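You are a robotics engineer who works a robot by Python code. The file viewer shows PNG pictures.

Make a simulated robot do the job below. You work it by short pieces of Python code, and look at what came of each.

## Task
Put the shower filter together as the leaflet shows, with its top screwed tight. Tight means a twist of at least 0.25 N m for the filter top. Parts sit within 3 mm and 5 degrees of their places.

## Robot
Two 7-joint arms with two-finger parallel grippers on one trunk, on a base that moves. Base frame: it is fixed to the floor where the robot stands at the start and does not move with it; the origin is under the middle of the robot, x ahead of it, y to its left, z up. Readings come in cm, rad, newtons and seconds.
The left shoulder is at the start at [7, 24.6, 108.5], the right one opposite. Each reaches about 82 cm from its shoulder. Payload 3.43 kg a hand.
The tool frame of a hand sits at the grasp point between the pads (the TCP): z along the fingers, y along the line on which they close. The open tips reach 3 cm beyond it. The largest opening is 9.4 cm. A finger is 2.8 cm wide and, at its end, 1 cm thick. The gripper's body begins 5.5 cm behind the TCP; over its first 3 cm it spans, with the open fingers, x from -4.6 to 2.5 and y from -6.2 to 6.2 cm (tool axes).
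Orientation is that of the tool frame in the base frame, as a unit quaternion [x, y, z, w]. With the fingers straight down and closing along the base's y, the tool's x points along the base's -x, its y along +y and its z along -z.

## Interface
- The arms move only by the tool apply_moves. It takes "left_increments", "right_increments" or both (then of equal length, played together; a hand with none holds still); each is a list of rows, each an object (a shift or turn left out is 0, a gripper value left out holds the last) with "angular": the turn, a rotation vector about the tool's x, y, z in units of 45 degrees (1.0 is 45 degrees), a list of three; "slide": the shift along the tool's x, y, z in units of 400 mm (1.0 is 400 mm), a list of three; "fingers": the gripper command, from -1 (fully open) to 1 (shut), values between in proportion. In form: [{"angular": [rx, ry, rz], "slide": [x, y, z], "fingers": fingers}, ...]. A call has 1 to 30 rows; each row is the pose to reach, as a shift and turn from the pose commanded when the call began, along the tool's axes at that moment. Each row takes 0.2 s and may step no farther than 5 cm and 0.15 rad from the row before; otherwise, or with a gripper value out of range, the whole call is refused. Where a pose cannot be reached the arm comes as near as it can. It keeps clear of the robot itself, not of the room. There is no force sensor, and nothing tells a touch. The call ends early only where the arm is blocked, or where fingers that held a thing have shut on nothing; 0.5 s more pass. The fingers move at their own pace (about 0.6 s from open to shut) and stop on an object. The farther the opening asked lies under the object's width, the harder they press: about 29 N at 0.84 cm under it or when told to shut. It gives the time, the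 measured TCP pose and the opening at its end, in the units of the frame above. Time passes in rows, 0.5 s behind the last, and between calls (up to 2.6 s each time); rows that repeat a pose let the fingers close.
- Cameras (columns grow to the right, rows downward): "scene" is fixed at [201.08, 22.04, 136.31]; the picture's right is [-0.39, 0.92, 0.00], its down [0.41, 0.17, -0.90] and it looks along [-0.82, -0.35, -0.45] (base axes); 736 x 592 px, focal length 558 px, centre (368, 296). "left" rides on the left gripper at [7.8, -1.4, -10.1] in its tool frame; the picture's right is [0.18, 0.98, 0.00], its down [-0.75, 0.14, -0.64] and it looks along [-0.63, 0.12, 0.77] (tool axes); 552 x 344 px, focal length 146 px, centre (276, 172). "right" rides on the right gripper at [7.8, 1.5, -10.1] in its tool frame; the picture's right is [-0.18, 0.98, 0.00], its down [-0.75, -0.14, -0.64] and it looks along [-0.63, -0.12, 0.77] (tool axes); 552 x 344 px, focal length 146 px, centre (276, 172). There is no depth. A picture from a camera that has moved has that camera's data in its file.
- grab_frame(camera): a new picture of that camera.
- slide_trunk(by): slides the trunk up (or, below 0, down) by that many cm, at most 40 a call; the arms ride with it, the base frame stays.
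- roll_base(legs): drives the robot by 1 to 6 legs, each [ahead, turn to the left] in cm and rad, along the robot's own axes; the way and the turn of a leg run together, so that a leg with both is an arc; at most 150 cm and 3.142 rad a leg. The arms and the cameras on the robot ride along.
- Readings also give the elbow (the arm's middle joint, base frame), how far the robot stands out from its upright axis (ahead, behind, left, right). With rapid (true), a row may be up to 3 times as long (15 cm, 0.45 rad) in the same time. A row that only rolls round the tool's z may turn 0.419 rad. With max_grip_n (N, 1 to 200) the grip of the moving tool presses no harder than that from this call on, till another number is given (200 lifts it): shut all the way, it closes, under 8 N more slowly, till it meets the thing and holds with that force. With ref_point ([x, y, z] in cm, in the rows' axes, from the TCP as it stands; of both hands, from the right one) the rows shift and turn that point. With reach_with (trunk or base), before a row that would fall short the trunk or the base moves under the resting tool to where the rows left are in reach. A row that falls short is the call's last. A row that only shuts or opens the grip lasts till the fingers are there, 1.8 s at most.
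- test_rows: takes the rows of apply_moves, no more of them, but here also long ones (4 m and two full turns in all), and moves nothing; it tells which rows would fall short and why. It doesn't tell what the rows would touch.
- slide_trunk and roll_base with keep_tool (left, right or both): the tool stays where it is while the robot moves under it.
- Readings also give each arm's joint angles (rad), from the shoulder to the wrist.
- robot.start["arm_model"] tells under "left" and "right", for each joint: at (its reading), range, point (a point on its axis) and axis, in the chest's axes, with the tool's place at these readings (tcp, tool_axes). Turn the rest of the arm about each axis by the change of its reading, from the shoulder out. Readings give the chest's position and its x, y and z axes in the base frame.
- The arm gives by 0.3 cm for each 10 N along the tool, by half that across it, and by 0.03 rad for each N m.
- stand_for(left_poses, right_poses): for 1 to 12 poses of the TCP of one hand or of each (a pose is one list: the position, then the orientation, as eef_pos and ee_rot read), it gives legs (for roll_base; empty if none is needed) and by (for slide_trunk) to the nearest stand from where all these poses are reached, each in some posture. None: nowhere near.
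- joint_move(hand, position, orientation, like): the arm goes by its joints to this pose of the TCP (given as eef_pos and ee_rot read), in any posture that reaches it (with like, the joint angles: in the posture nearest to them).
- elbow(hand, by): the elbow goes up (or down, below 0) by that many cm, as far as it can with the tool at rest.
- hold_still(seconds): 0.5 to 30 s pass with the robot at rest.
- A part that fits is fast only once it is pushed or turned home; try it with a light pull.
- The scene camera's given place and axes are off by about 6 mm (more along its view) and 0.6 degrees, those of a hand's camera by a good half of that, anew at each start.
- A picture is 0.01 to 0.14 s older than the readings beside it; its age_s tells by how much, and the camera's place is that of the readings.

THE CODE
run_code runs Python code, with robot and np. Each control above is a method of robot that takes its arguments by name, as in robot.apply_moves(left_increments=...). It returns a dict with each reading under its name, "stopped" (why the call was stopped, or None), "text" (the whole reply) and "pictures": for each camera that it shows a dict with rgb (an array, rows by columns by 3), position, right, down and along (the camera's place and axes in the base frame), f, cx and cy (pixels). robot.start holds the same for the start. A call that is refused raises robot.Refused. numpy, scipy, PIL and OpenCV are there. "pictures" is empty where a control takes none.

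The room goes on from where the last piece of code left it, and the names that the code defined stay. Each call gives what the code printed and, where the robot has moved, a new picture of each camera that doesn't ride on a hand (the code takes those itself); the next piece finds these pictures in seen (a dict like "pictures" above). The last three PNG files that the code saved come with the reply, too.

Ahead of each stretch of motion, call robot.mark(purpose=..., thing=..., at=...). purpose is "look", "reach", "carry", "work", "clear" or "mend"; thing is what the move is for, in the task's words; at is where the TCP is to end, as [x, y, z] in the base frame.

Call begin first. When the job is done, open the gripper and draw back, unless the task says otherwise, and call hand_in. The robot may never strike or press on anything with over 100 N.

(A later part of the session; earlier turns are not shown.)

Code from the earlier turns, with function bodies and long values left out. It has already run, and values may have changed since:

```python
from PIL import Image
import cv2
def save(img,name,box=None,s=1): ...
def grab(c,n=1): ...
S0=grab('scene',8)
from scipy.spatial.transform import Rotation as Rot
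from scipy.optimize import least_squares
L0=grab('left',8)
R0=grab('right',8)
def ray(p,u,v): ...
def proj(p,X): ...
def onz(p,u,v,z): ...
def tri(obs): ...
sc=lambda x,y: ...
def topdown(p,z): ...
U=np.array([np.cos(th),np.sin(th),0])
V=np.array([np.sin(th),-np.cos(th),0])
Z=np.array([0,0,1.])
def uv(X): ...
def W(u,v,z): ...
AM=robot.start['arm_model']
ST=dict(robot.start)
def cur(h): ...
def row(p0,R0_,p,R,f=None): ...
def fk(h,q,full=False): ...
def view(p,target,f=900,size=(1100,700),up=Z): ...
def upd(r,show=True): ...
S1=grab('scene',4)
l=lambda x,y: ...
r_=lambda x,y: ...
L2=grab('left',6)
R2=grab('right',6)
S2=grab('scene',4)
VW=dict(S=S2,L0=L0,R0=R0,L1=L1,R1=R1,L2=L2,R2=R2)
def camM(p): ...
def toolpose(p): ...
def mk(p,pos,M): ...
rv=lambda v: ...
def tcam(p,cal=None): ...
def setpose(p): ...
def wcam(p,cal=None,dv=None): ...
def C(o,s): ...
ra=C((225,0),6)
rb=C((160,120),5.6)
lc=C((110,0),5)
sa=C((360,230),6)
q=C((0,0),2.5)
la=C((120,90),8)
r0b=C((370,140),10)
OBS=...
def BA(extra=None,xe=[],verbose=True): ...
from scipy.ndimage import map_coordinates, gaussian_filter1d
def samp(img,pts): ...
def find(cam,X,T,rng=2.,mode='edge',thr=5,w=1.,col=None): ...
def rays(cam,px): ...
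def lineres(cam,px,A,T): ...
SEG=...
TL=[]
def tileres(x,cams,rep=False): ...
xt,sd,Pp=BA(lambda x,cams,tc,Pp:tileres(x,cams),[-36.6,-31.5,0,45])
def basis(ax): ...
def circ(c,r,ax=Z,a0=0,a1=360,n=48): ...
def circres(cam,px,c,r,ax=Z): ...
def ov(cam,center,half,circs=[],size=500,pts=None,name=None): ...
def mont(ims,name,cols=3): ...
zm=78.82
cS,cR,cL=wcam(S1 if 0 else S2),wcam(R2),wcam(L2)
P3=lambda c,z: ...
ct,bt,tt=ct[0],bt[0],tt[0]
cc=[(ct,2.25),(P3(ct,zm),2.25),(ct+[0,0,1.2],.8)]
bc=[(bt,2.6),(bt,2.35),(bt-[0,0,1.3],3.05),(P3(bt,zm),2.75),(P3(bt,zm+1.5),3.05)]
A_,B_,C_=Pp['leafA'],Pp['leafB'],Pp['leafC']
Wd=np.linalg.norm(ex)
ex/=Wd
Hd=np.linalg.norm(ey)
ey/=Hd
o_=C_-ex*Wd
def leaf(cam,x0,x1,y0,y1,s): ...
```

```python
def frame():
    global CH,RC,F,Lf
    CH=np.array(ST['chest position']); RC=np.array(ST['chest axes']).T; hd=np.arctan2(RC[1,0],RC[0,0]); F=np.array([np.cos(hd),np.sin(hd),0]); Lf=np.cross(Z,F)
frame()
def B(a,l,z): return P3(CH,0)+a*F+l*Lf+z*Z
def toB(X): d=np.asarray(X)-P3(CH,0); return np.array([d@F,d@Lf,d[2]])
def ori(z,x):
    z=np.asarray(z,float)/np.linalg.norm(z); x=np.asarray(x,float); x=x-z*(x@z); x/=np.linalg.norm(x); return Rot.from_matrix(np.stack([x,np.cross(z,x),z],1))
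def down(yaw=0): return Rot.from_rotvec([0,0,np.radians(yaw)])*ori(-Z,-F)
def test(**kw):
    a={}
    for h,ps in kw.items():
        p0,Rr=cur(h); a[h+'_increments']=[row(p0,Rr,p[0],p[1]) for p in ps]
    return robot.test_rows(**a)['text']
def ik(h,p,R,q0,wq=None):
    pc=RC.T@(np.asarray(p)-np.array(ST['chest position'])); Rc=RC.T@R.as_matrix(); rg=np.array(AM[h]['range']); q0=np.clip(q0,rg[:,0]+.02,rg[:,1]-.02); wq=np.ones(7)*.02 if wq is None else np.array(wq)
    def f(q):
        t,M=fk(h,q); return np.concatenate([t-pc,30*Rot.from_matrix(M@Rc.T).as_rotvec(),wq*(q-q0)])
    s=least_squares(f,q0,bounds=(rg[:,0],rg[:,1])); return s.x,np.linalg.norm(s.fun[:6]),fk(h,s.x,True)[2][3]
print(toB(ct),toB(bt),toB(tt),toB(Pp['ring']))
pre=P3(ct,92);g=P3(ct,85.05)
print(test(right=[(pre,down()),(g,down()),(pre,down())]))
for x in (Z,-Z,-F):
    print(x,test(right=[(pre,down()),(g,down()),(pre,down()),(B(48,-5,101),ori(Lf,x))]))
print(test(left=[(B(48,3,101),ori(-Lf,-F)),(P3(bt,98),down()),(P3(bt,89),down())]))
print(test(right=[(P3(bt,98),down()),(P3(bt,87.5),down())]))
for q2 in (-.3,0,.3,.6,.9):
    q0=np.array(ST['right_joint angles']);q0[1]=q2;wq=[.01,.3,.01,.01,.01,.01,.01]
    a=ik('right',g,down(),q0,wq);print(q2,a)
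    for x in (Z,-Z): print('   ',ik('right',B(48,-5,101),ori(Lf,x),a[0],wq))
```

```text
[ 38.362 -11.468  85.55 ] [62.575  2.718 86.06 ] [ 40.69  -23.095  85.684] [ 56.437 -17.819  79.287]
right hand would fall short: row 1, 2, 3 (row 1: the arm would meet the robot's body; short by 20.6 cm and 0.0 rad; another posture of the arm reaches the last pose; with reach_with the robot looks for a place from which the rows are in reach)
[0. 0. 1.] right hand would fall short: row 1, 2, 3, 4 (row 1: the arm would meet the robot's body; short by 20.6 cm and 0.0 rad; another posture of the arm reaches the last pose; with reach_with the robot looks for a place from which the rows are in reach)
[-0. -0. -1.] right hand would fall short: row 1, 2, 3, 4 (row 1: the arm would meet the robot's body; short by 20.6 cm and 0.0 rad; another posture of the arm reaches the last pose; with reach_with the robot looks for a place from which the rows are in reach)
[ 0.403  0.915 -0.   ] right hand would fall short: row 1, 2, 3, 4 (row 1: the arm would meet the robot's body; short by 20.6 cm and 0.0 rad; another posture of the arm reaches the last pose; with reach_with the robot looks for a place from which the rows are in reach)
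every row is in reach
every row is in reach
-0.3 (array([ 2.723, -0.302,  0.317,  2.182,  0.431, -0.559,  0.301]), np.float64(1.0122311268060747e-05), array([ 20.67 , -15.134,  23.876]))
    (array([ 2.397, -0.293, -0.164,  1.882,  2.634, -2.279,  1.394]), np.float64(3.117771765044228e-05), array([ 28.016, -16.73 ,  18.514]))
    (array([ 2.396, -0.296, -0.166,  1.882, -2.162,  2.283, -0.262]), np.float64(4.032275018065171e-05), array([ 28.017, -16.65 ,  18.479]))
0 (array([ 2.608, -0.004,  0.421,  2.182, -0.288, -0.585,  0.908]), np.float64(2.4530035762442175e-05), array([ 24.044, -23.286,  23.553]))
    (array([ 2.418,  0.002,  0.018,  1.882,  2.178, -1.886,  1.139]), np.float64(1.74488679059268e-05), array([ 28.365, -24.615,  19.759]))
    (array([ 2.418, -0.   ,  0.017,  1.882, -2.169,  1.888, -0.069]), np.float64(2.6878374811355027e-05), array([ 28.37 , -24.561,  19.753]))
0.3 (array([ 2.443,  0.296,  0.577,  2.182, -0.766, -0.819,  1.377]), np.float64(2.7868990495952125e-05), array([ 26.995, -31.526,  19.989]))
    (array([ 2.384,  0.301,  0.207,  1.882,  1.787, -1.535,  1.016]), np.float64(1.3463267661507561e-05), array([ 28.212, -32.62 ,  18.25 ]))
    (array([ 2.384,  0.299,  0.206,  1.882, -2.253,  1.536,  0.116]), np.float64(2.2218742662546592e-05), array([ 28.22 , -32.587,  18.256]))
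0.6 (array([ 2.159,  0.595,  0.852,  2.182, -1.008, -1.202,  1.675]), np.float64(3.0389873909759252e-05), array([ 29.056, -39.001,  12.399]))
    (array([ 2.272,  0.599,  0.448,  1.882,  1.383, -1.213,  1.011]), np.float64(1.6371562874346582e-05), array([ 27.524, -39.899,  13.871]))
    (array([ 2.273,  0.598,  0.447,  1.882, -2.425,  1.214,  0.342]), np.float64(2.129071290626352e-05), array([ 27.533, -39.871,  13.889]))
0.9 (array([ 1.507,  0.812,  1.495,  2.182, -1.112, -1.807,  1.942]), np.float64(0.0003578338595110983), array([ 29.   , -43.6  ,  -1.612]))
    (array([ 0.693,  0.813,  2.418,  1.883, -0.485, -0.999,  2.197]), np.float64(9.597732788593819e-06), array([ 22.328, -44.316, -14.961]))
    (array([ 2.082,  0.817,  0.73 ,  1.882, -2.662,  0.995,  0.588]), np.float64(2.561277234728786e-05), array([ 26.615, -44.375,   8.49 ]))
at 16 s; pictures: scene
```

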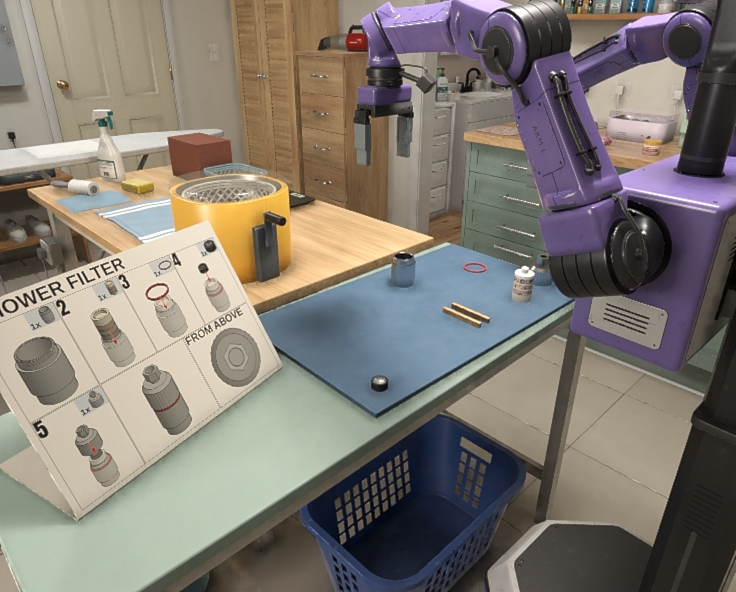

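```python
pre=P3(ct,93.5)
q0=np.array([2.4,.35,.6,2.18,-.77,-.85,1.4]); qa,e,el=ik('right',pre,down(),q0,[.01,.3,.01,.01,.01,.01,.01]); print(qa,e,el)
qs=np.array(ST['right_joint angles'])
path=np.array([fk('right',qs+(qa-qs)*t)[0]+[0,0,CH[2]] for t in np.linspace(0,1,9)]); print(path)
def snap(name,h,n=4):
    p=grab(h,n)
    if h!='scene': p['hand']=h; p['tp'],p['tR']=cur(h); p['w']=ST[h+'_grip_width']; p['q']=np.array(ST[h+'_joint angles']); setpose(p)
    PIC[name]=p; return p
PIC={}
if path[:,2].min()>92.5:
    robot.mark(purpose='reach',thing='filter cartridge',at=list(P3(ct,85.05)))
    r=upd(robot.joint_move(hand='right',position=list(pre),orientation=list(down().as_quat()),like=list(qa)))
    R3=snap('R3','right'); S3=snap('S3','scene')
    cc=[(ct,2.17),(P3(ct,79),2.17),(ct+[0,0,1.2],.8)]
    print(pre,R3['T'][0],(down().inv()*Rot.from_matrix(R3['T'][1])).as_rotvec())
    save(R3['rgb'],'a.png',None,2.5); ov(wcam(R3),ct-[0,0,2],40,cc,800,name='b.png')
```

```text
[ 2.673  0.351  0.614  2.184 -0.452 -1.025  1.258] 3.921507623188811e-06 [ 21.686 -32.969  23.704]
[[ 44.882 -26.124 105.213]
 [ 43.453 -25.113 101.723]
 [ 42.072 -23.86   98.866]
 [ 40.851 -22.377  96.593]
 [ 39.861 -20.66   94.867]
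 [ 39.13  -18.696  93.671]
 [ 38.658 -16.486  93.017]
 [ 38.416 -14.057  92.945]
 [ 38.363 -11.47   93.506]]
time_s: 17.6
left_eef_pos: [103.22, -17.5, 115.81]
left_ee_rot: [0.838, 0.546, -0.001, 0.0]
left_grip_width: 9.35
left_joint angles: [2.735, 0.061, 0.271, 1.253, 0.414, -1.824, 0.81]
left_elbow: [123.2, 9.26, 133.91]
right_eef_pos: [82.44, 8.58, 93.45]
right_ee_rot: [0.838, 0.546, -0.003, 0.0]
right_grip_width: 9.4
right_joint angles: [2.704, 0.311, 0.588, 2.19, -0.415, -0.988, 1.216]
right_elbow: [70.51, 32.47, 132.83]
trunk travel left (down, up): [-66.5, 17.5]
robot x, y, heading: [108.35, 39.06, -1.986]
stands out: [59.8, 27.2, 31.6, 39.0]
chest position: [108.31, 38.99, 108.53]
chest axes: [[-0.4028, -0.9153, 0.0], [0.9153, -0.4028, 0.0], [0.0, 0.0001, 1.0]]
[82.352  8.487 93.5  ] [82.462  8.574 93.537] [ 0.004 -0.006  0.   ]
at 18 s; pictures: scene, a.png, b.png
```

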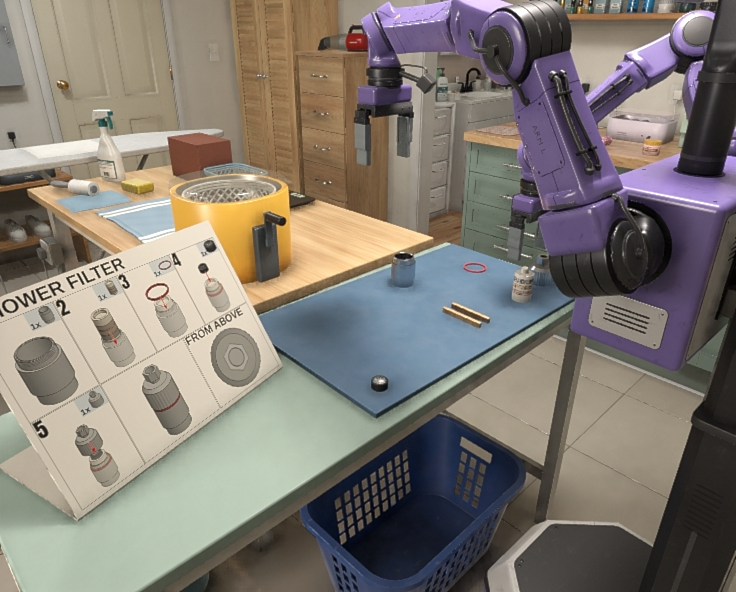

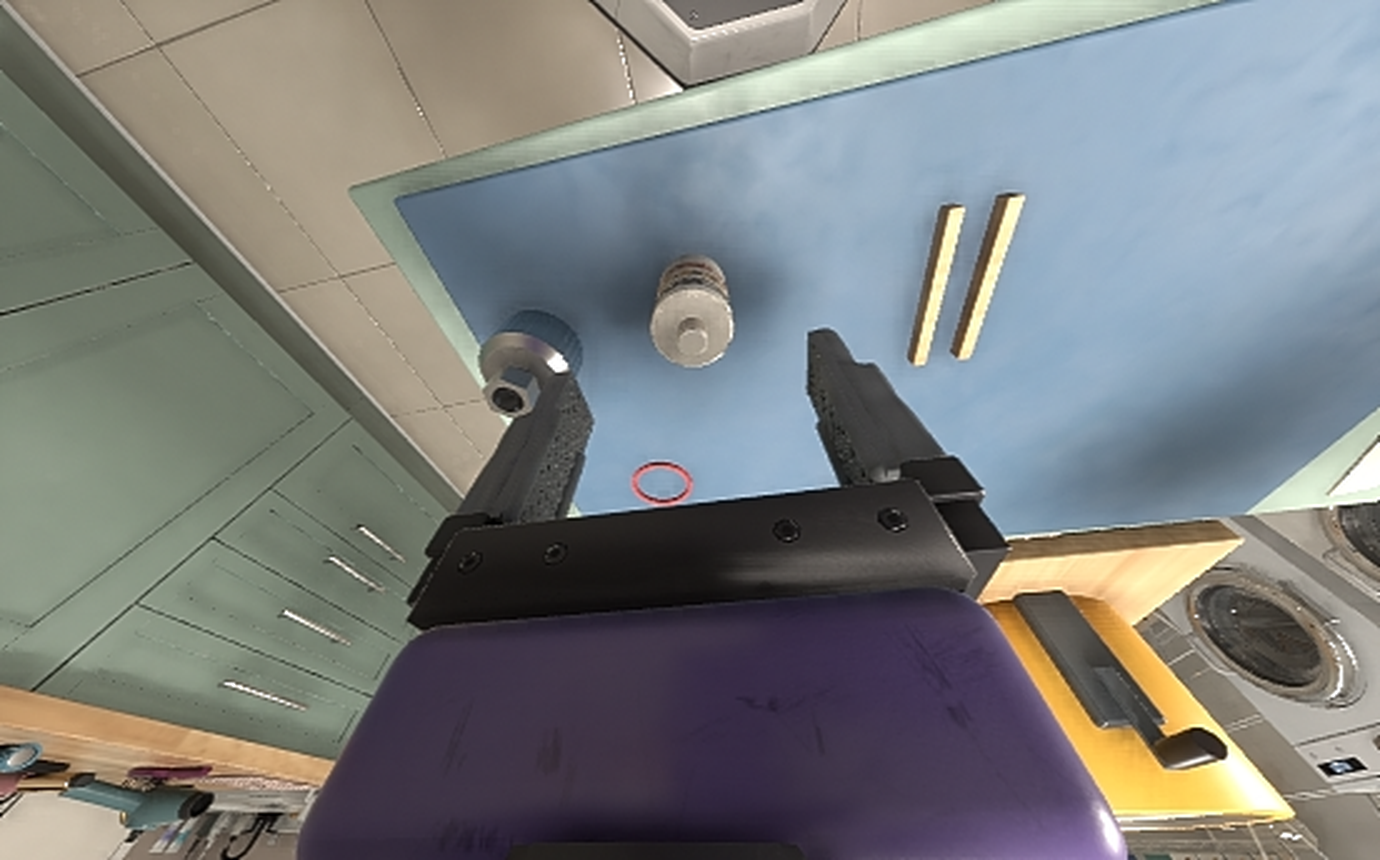

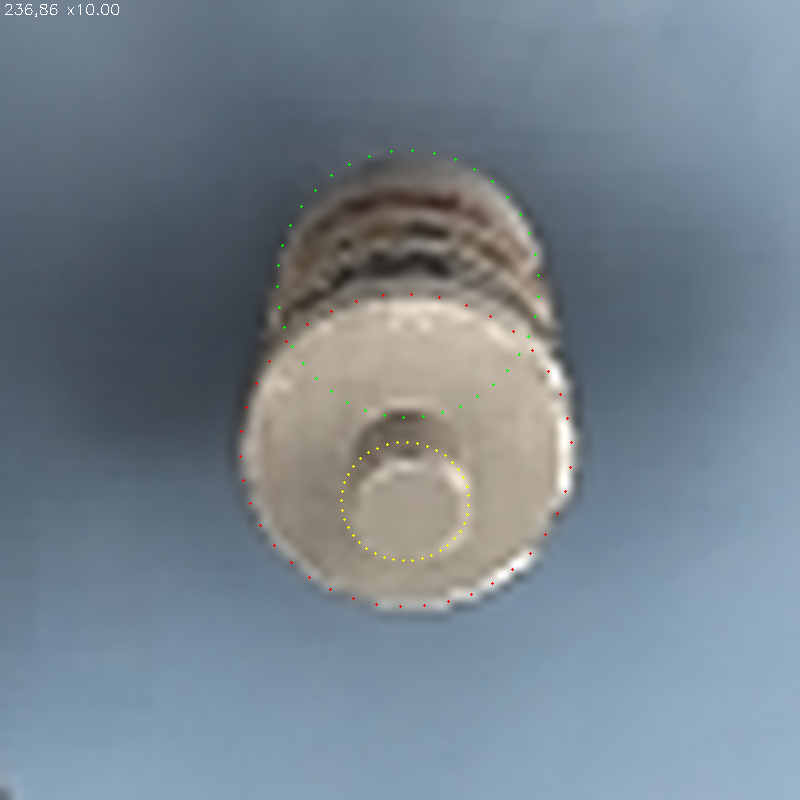

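```python
VW['R3']=R3
for n,o in dict(matNL=(396,199),tabNL=(349,187),ring=(662,483),rail2=(919,365),rail1=(962,359),rail2n=(955,205)).items(): OBS[n]['R3']=q(*o)
for v,d,k,a,b_ in [('R3','u',0,-25,60),('R3','v',1,-50,-25),('R3','v',0,-55,-25),('R3','u',1,-32,-15)]:
    X_=np.array([W(-36.4+45.15*k,t,0) if d=='u' else W(t,-31.3+45.15*k,0) for t in np.linspace(a,b_,10)])
    print(proj(wcam(R3),X_)[[0,-1]]*2.5)
def cedge(cam,c,r,ax=Z,a0=0,a1=355,n=40,**kw): return find(cam,*circ(c,r,ax,a0,a1,n),**kw)
def fitcirc(obs,c,r,ax=Z,pz=None,pr=None,sepr=False):
    def f(x):
        res=[circres(cam,px,x[:3],x[3]+(x[4+i] if sepr else 0),ax)/.3 for i,(cam,px) in enumerate(obs)]
        if pz is not None: res.append([(x[:3]@ax-pz[0])/pz[1]]*20)
        if pr is not None: res.append([(x[3]-pr[0])/pr[1]]*20)
        if sepr: res.append(x[4:]/.05)
        return np.concatenate(res)
    s=least_squares(f,np.r_[c,r,np.zeros(len(obs) if sepr else 0)],loss='soft_l1'); return s.x,np.median(np.abs(s.fun))*.3
EC={v:cedge(wcam(VW[v]),ct,2.18,rng=1.5,thr=8) for v in ('S','R2','R3','L0')}
print(fitcirc([(wcam(VW[v]),EC[v]) for v in EC],ct,2.17,sepr=True))
ER={v:cedge(wcam(VW[v]),Pp['ring'],2.85,rng=1.8,mode='ridge',col=[1,-.5,-.5],thr=5) for v in ('S','R2','R3','L0','L2')}
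print(fitcirc([(wcam(VW[v]),ER[v]) for v in ER],Pp['ring'],2.85,sepr=True))
ringobs=OBS.pop('ring')
def extra1(x,cams,tc,Pp):
    res=[tileres(x[:4],cams)]
    for i,v in enumerate(EC): res.append(circres(cams[v],EC[v],x[4:7],x[7+i])/.6)
    for v in ER: res.append(circres(cams[v],ER[v],x[11:14],x[14])/.6)
    res.append([(x[13]-Pp['matNL'][2]-.2)/.04])
    return np.concatenate(res)
x1,sd,Pp=BA(extra1,np.r_[xt,ct,[2.17]*4,69.26,-5.5,79.2,2.85]); print(x1,sd)
ct=x1[4:7]; rg_=x1[11:14]
g=P3(ct,85.05)
print(test(right=[(g,down()),(pre,down()),(B(48,-5,101),ori(Lf,Z))]))
```

```text
[[376.636  21.312]
 [562.761 387.085]]
[[441.075 250.963]
 [528.186 229.613]]
[[266.749   2.651]
 [405.84  -49.879]]
[[ 583.362 -124.79 ]
 [ 617.428   25.686]]
(array([82.339,  8.421, 85.458,  2.206,  0.01 , -0.027, -0.016,  0.036]), np.float64(0.16909632655842896))
(array([69.278, -5.557, 79.374,  2.674, -0.053,  0.023,  0.01 , -0.012,  0.018]), np.float64(0.14778094644907128))
matNL L0 [0.019 1.482]
matFR L0 [-0.689  0.163]
matFR R0 [0.618 0.232]
matFR L2 [-0.129  0.682]
tabNL R2 [-0.117 -0.84 ]
tabNL R3 [-0.352  1.028]
wood S [0.343 0.932]
matM R1 [-0.659  0.595]
rail2 S [-0.79   0.117]
rail1 S [-0.876  0.144]
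rail1 R2 [-0.647  0.074]
rail1 L2 [-0.221 -0.626]
rail2n R3 [0.374 0.796]
leafB L2 [-0.894 -0.256]
leafB R1 [-0.052  0.693]
leafA L2 [0.355 1.138]
s2 right -1 [0.691 0.076]
hc right -1 [0.025 0.684]
cost 120.61227980676227 800
left [-0.195  0.028  0.186] [-2.377  6.763  0.56 ] sd [0.053 0.022 0.097] [0.799 1.144 1.164]
right [ 0.178 -0.022 -0.057] [ 4.269  8.917 -3.66 ] sd [0.053 0.023 0.098] [0.76  0.902 1.223]
scene [1.019 0.168 0.337] [ 0.128  2.735 10.151] sd [0.29  0.296 0.267] [2.233 1.678 1.939]
matNL [70.868 22.274 78.942]
matFR [ 53.981 -15.784  78.927]
tabNL [68.136 24.556 77.616]
tabFR [ 50.341 -18.644  77.615]
wood [ 53.168 -21.761  79.393]
matM [134.395  -5.834  78.934]
rail2 [93.006 -4.878 80.214]
rail1 [95.762 -6.074 80.22 ]
rail2n [97.015  4.353 80.21 ]
leafB [127.772 -27.704  78.184]
leafA [169.372 -33.256  78.222]
leafC [125.748 -42.583 104.404]
{'s1': array([ 2.403,  3.876, -6.397]), 's2': array([ 2.315,  2.144, -6.336]), 'hc': array([ 2.244,  4.722, -5.48 ]), 'tn': array([1.349, 4.758, 2.914]), 'tf': array([-1.35 ,  4.757,  2.908])}
[-36.289 -31.307   0.003  45.161  82.339   8.458  85.511   2.21    2.175   2.181   2.244  69.266  -5.568  79.322   2.68 ] [0.092 0.099 0.001 0.043 0.045 0.048 0.105 0.037 0.014 0.016 0.04  0.046 0.048 0.107 0.013]
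every row is in reach
at 18 s; pictures: scene
```

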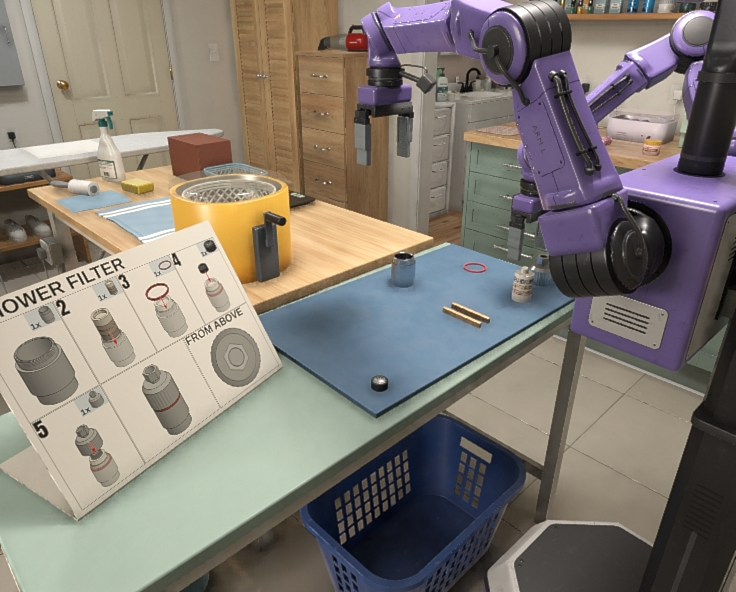

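```python
from scipy.spatial.transform import Slerp
CMD={'right':(pre.copy(),down()),'left':((L2['T'][0]+cur('left')[0])/2,down())}
GR={'left':-1.,'right':-1.}
fw=lambda w:1-2*w/9.4
def ease(n,a=.3):
    t=np.linspace(0,1,400); v=np.minimum(1,np.minimum(t,1-t)/a); s=np.cumsum(v); s/=s[-1]
    return np.interp(np.arange(1,n+1)/n,t,s)
def path(h,wps,n=None,f=None,vp=4.,vr=.135,blend=.12,start=None,fspan=(0,1),a=.25):
    """smooth way through waypoints (p,R); returns list of (p,R,f)"""
    s0=start or CMD[h]; ps=[np.asarray(s0[0],float)]+[np.asarray(w[0],float) for w in wps]; Rs=[s0[1]]+[w[1] for w in wps]
    d=np.array([max(np.linalg.norm(ps[i+1]-ps[i])/vp,(Rs[i].inv()*Rs[i+1]).magnitude()/vr,1e-3) for i in range(len(wps))]); T=np.r_[0,np.cumsum(d)]/d.sum(); T[-1]=1
    n=n or max(2,int(np.ceil(d.sum()/(1-a)))); sl=Slerp(T,Rot.concatenate(Rs)); ps=np.array(ps); out=[]
    f0=GR[h] if start is None or len(start)<3 else start[2]; f1=f0 if f is None else f
    for s in ease(n,a):
        w=min(blend,s,1-s) if len(wps)>1 else 0; ss=np.clip(s+np.linspace(-w,w,15),0,1)
        p=np.array([np.interp(ss,T,ps[:,k]).mean() for k in range(3)])
        out.append((p,sl(ss).mean(),f0+(f1-f0)*np.clip((s-fspan[0])/(fspan[1]-fspan[0]),0,1)))
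    return out
def rows_of(h,pp): return [row(*CMD[h],*x) for x in pp]
def pad(paths):
    n=max(len(p) for p in paths.values()); return {h:list(p)+[p[-1]]*(n-len(p)) for h,p in paths.items()},n
def tgo(**paths):
    paths,n=pad(paths); return robot.test_rows(**{h+'_increments':rows_of(h,p) for h,p in paths.items()})['text']
def err(h):
    p,R=cur(h); return p-CMD[h][0],(R*CMD[h][1].inv()).as_rotvec()
def go(left=None,right=None,**kw):
    paths,n=pad({h:p for h,p in (('left',left),('right',right)) if p})
    assert n<=30,n
    r=upd(robot.apply_moves(**{h+'_increments':rows_of(h,p) for h,p in paths.items()},**kw),False)
    for h,p in paths.items():
        CMD[h]=(np.array(p[-1][0]),p[-1][1]); GR[h]=p[-1][2]; e=err(h)
        print(h,'at',cur(h)[0],'err',e[0],(e[1]*1000).round(0),'w',ST[h+'_grip_width'],'q',ST[h+'_joint angles'])
    print('rows',n,'t',r['time_s'],'stopped',r['stopped'],'chest',r['chest position'],[t for t in r['text'].split('\n') if t.split(':')[0] not in robot.start])
    return r
robot.mark(purpose='reach',thing='filter cartridge',at=list(g))
pp=path('right',[(g,down())],n=5,f=fw(6.2),fspan=(0,.6))
r=go(right=pp+[(g,down(),1)])
print(r['pictures'].keys())
R4=snap('R4','right'); S4=snap('S4','scene')
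cc=[(ct,2.17),(P3(ct,79.05),2.17)]
save(R4['rgb'],'a.png',None,2.5); ov(wcam(R4),ct-[0,0,2],50,cc,800,name='b.png')
```

```text
right at [82.28  8.58 85.06] err [-0.059  0.122  0.01 ] [ 2. -3. -3.] w 4.18 q [2.517, 0.182, 0.506, 2.183, -0.613, -0.707, 1.216]
rows 6 t 19.9 stopped None chest [108.32, 38.98, 108.47] ["right joints allow a turn about the tool's z of: [2.443, -4.887]"]
dict_keys([])
at 20 s; pictures: scene, a.png, b.png
```

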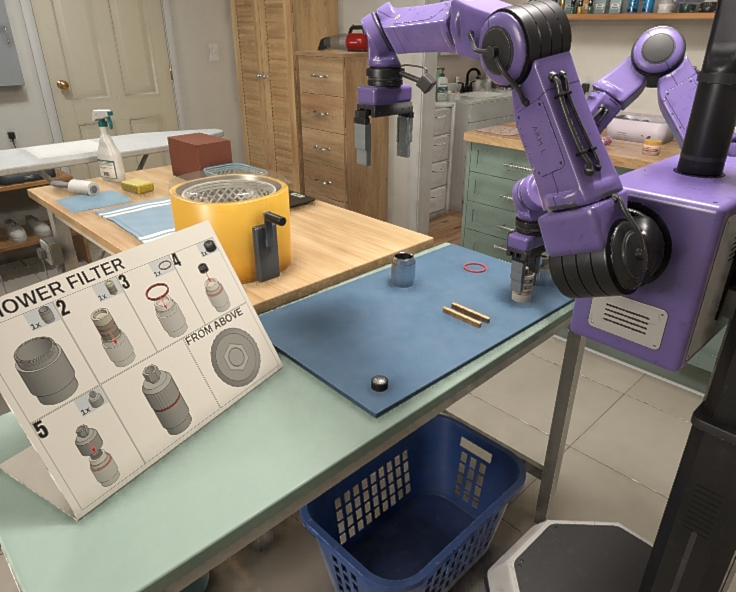

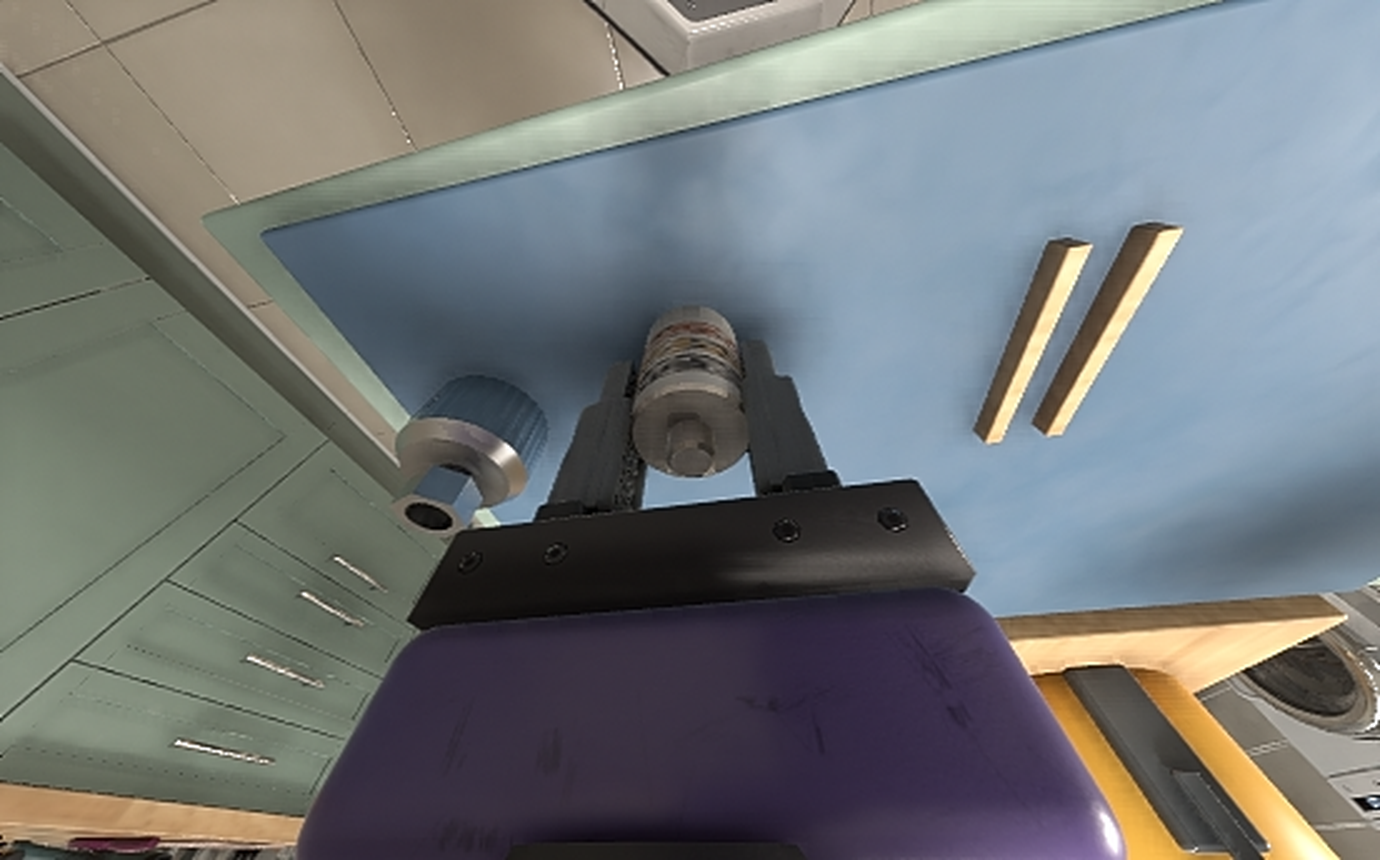

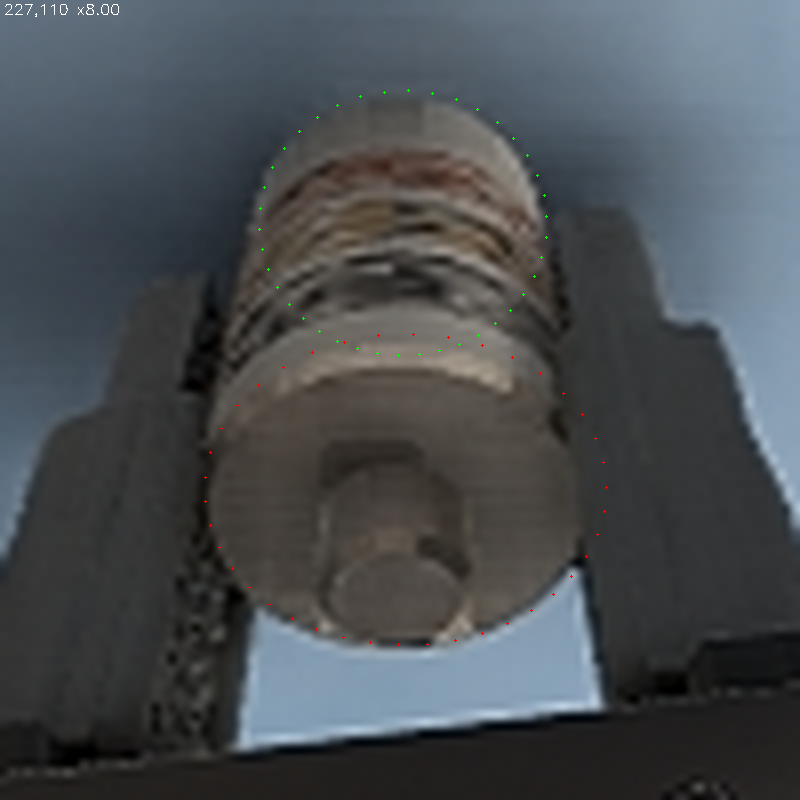

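```python
HR=(B(50,-5,101),ori(Lf,Z)); HLp=(B(50,6.2,101),ori(-Lf,-F))
pr_=path('right',[(g+[0,0,7],down()),HR],blend=.08)
pl_=path('left',[HLp],n=len(pr_),f=fw(6.4))
t=tgo(left=pl_,right=pr_); print(len(pr_),t)
if t.startswith('every'):
    robot.mark(purpose='carry',thing='filter cartridge',at=list(HR[0]))
    r=go(left=pl_,right=pr_)
    R5=snap('R5','right');L5=snap('L5','left',8); S5=snap('S5','scene')
    save(R5['rgb'],'a.png',None,2.5); save(L5['rgb'],'b.png',None,2.5); ov(wcam(S5),B(50,0,101),70,[],980,name='c.png')
```

```text
24 every row is in reach
left at [ 93.77  -9.34 101.13] err [-0.065 -0.058  0.13 ] [ 2. -2. -5.] w 6.41 q [2.025, 0.827, 0.792, 1.792, 0.935, -1.038, -0.349]
right at [ 83.59  -4.74 100.99] err [ 0.006  0.031 -0.01 ] [4. 4. 5.] w 4.18 q [1.962, 0.834, 0.878, 1.799, 0.869, -0.976, 1.232]
rows 24 t 25.2 stopped None chest [108.31, 38.97, 108.44] ["left joints allow a turn about the tool's z of: [3.665, -3.491]", "right joints allow a turn about the tool's z of: [1.92, -5.236]"]
at 25 s; pictures: scene, a.png, b.png, c.png
```

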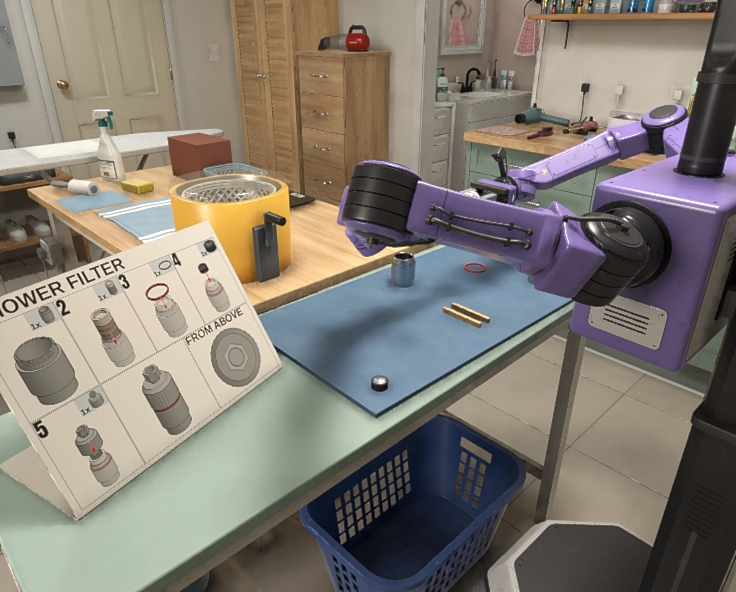

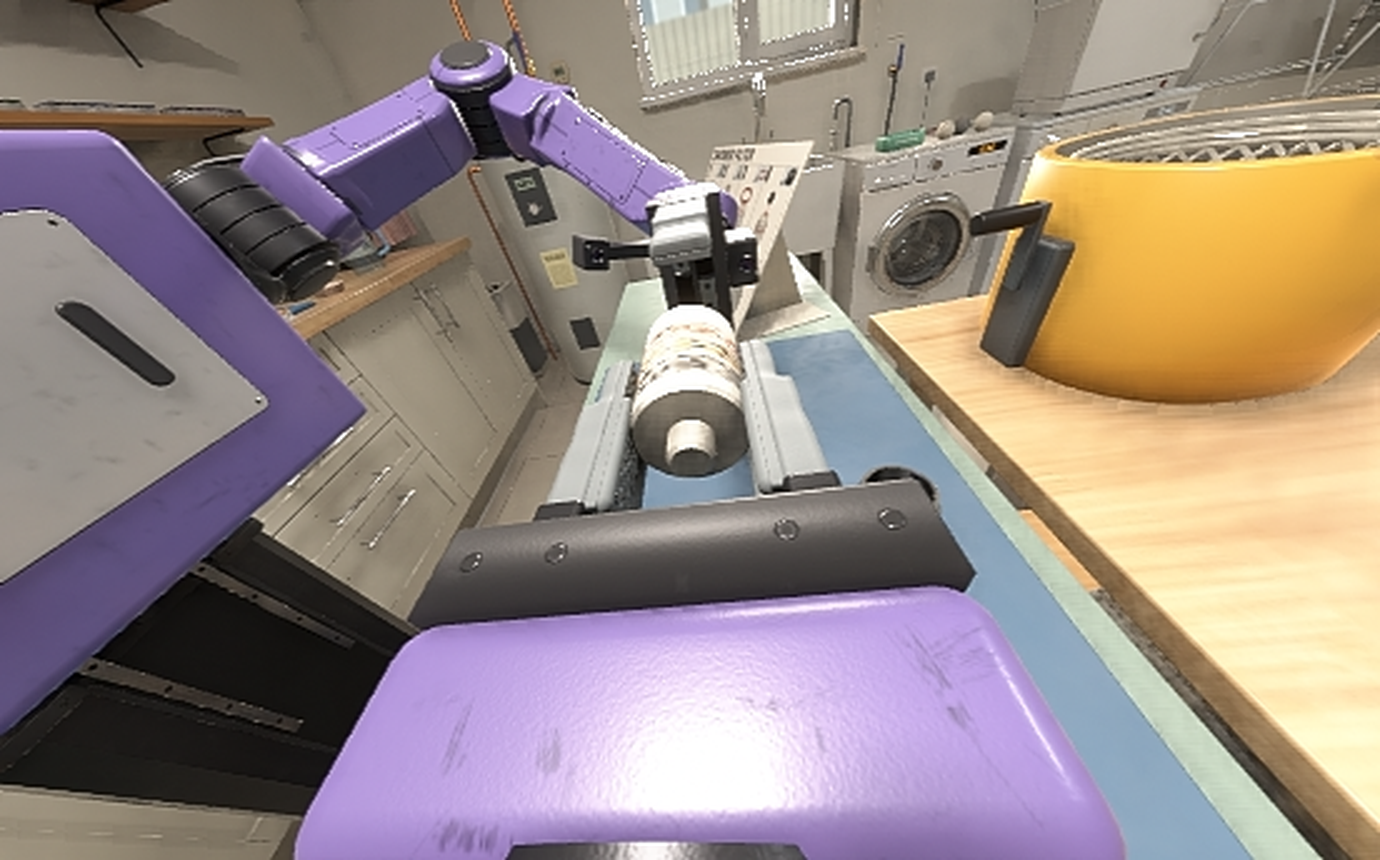

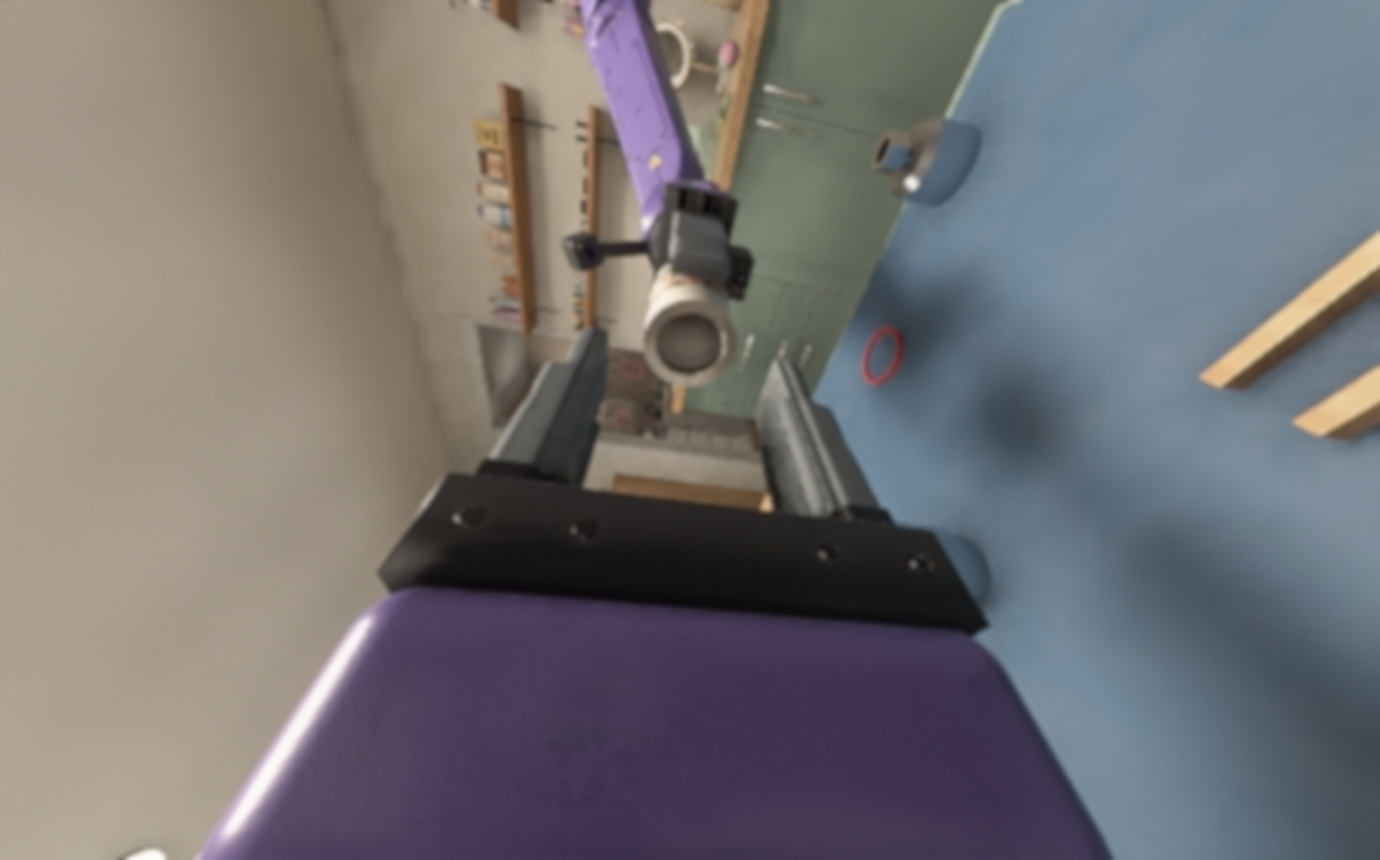

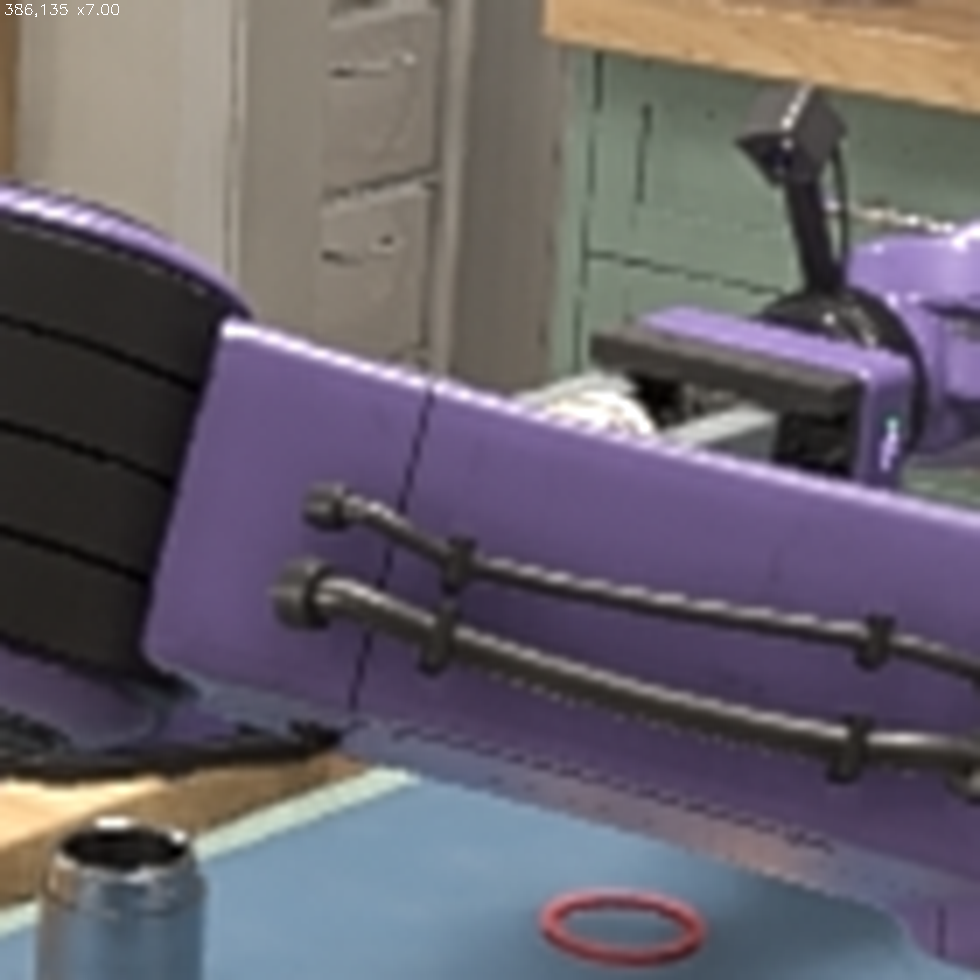

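```python
cR,cL=wcam(R5),wcam(L5)
tR,MR=R5['T'];tL,ML=L5['T']
ax=MR[:,2]; cup=tR+MR@[0,0,6.0]
def fing(T,w):
    t,M=T; out=[]
    for s in (-1,1):
        for y in (w/2,w/2+1):
            out+=[[x,s*y,3] for x in np.linspace(-1.4,1.4,9)]
            out+=[[x,s*y,z] for x in (-1.4,1.4) for z in np.linspace(0,3,7)]
    return t+np.array(out)@M.T
cc=[(cup,2.15,ax),(cup,1.6,ax),fing(L5['T'],6.41),fing(R5['T'],4.18),np.array([cR['position']+1e-3,cL['position']+1e-3])]
ov(cR,(268,130),60,cc[:4]+[cL['position'][None]],1080,name='a.png'); ov(cL,(270,125),55,cc[:4]+[cR['position'][None]],1100,name='b.png')
save(L5['rgb'],'c.png',(335,0,552,190),6)
```

```text
at 25 s; pictures: a.png, b.png, c.png
```

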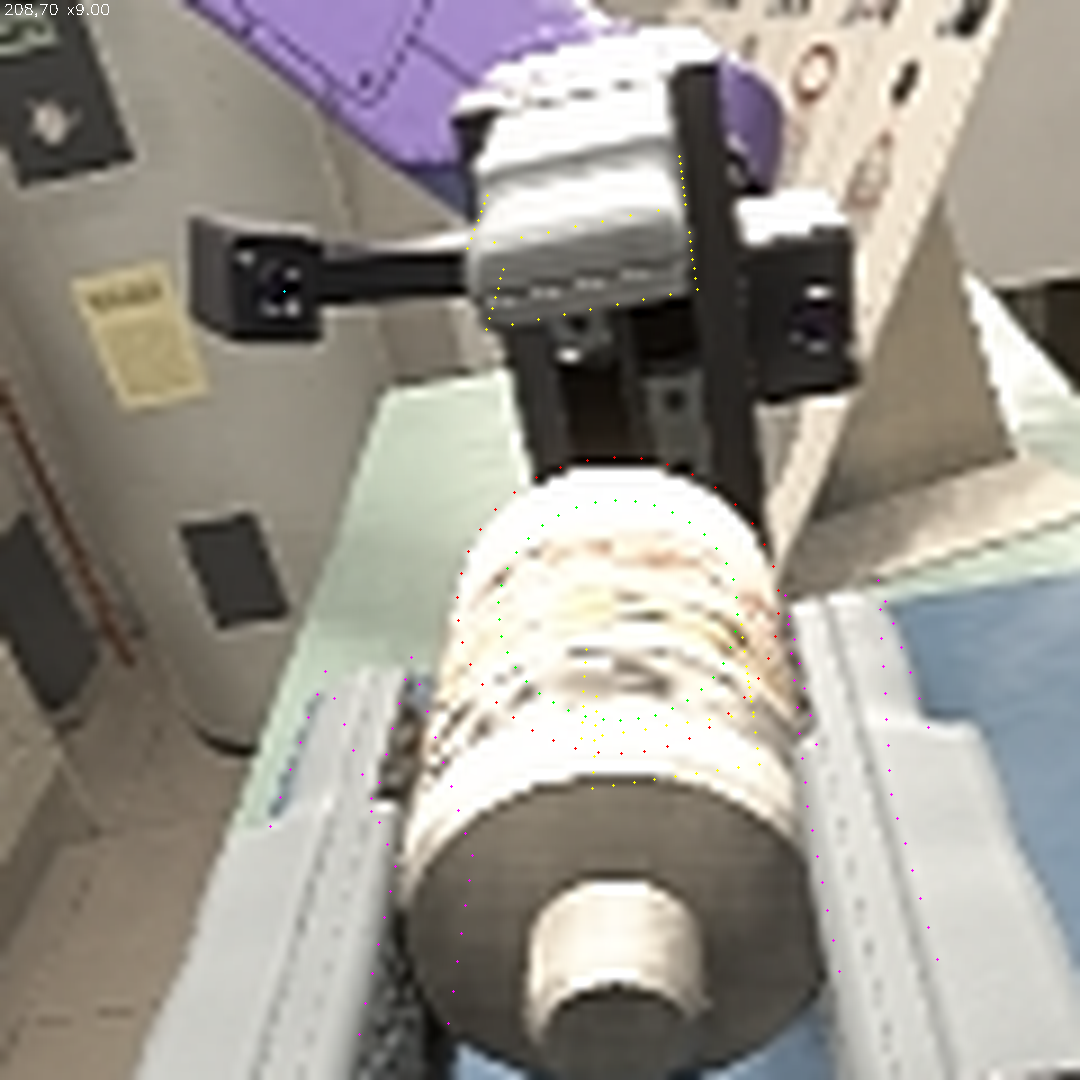

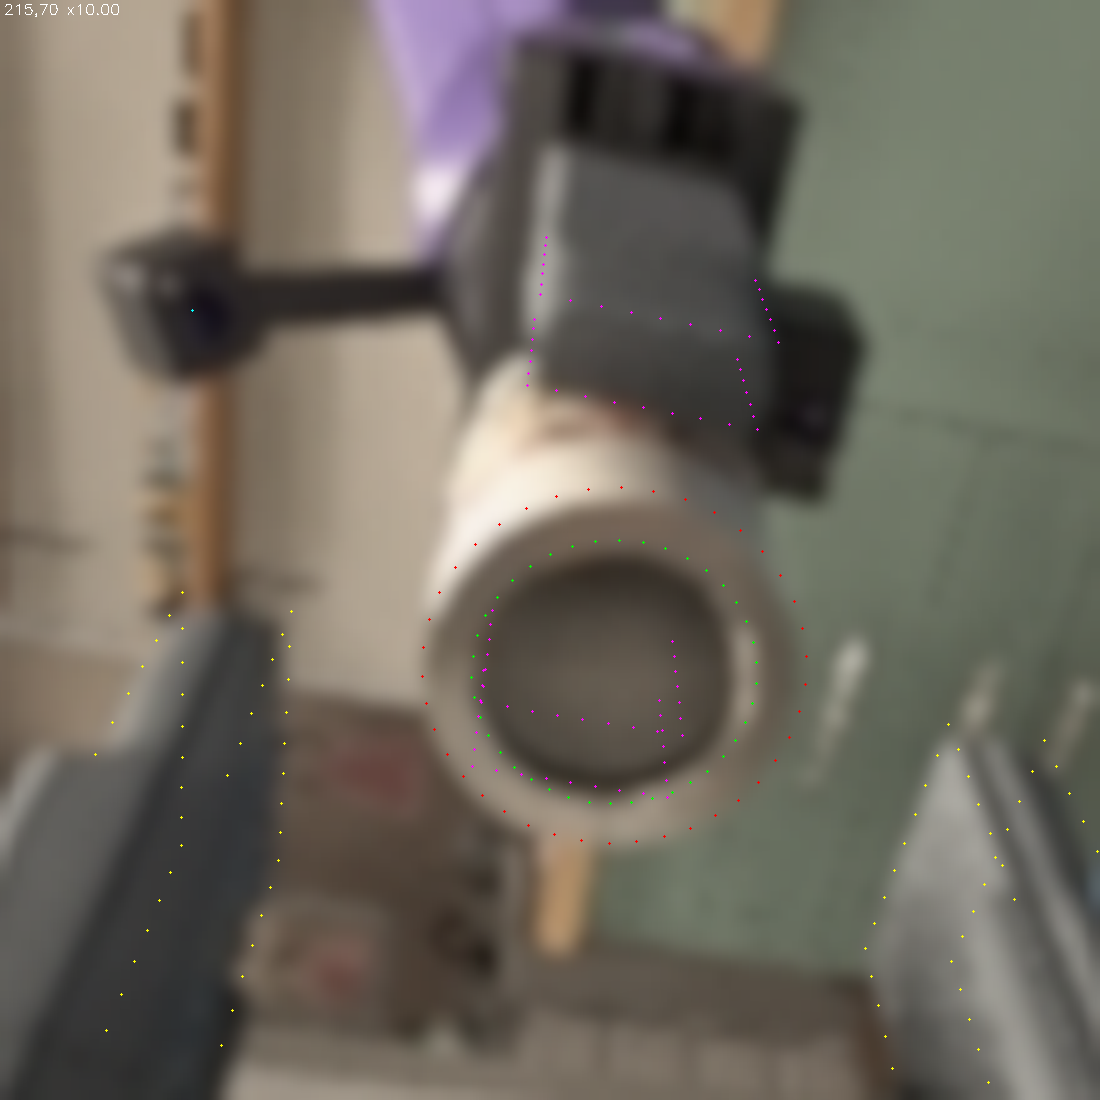

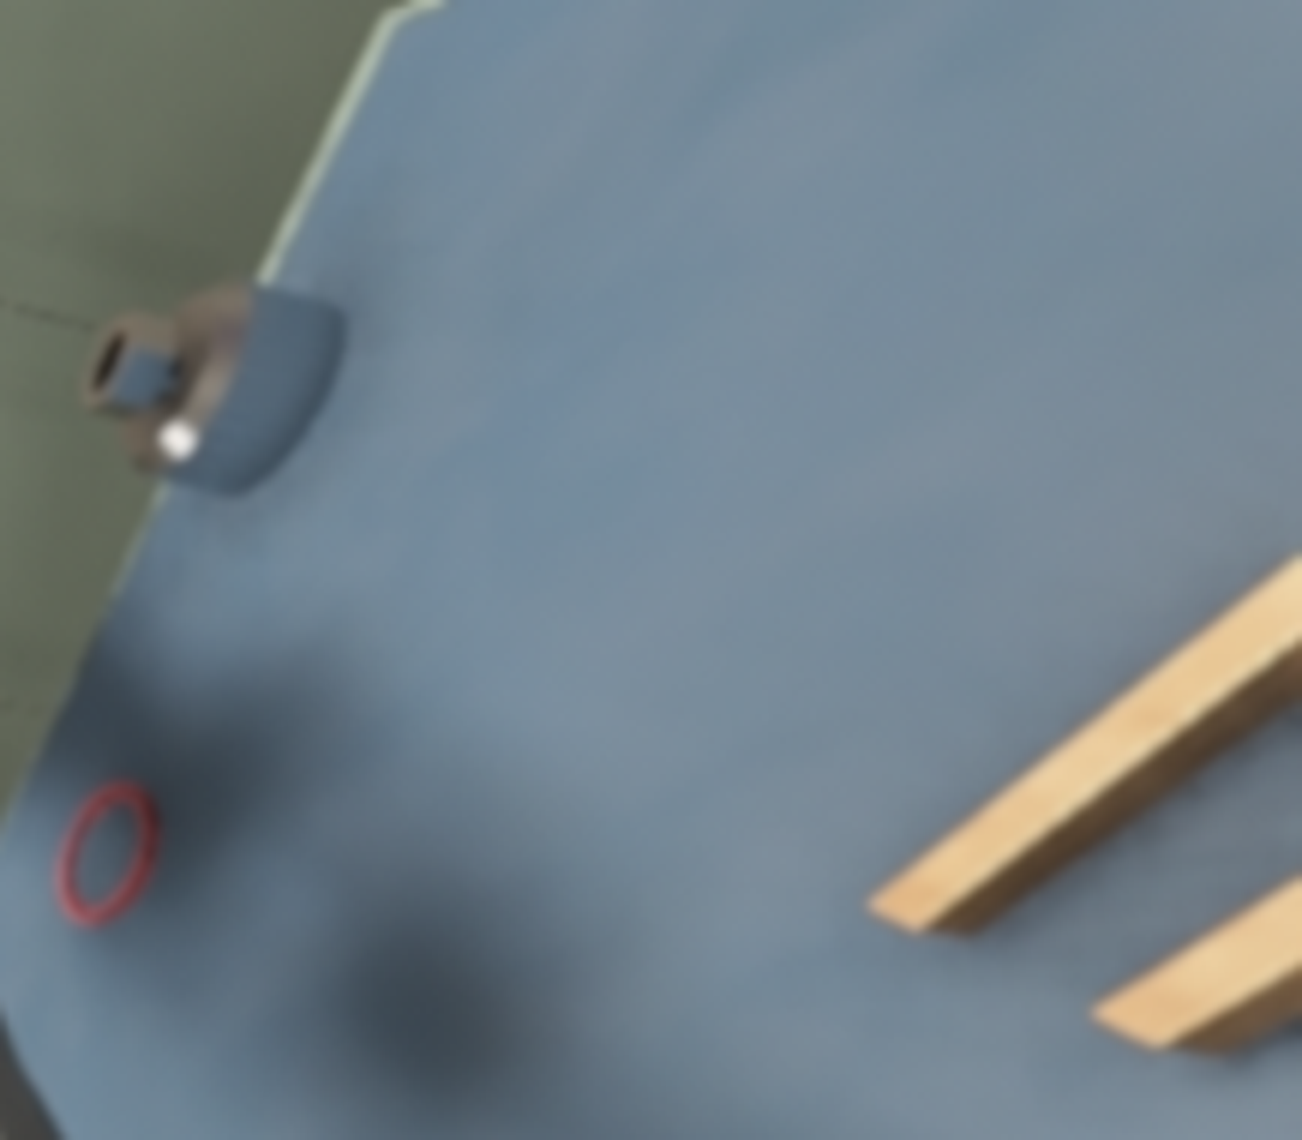

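```python
VW.update(R4=R4,R5=R5,L5=L5)
ims=[]
for v,n in [('R4','matNL'),('R4','rail2'),('R4','rail1'),('R4','rail2n'),('R3','matNL'),('R3','rail2'),('R3','rail1'),('R3','rail2n'),('R2','matNL'),('R2','rail2'),('R2','rail1'),('R2','rail2n'),('R5','leafC'),('S','rail2'),('S','rail1'),('S','rail2n')]:
    ims.append(ov(wcam(VW[v]),Pp[n],10,[Pp[n][None]+np.random.randn(20,3)*.005],300))
mont(ims,'a.png',4)
```

```text
at 25 s; pictures: a.png
```

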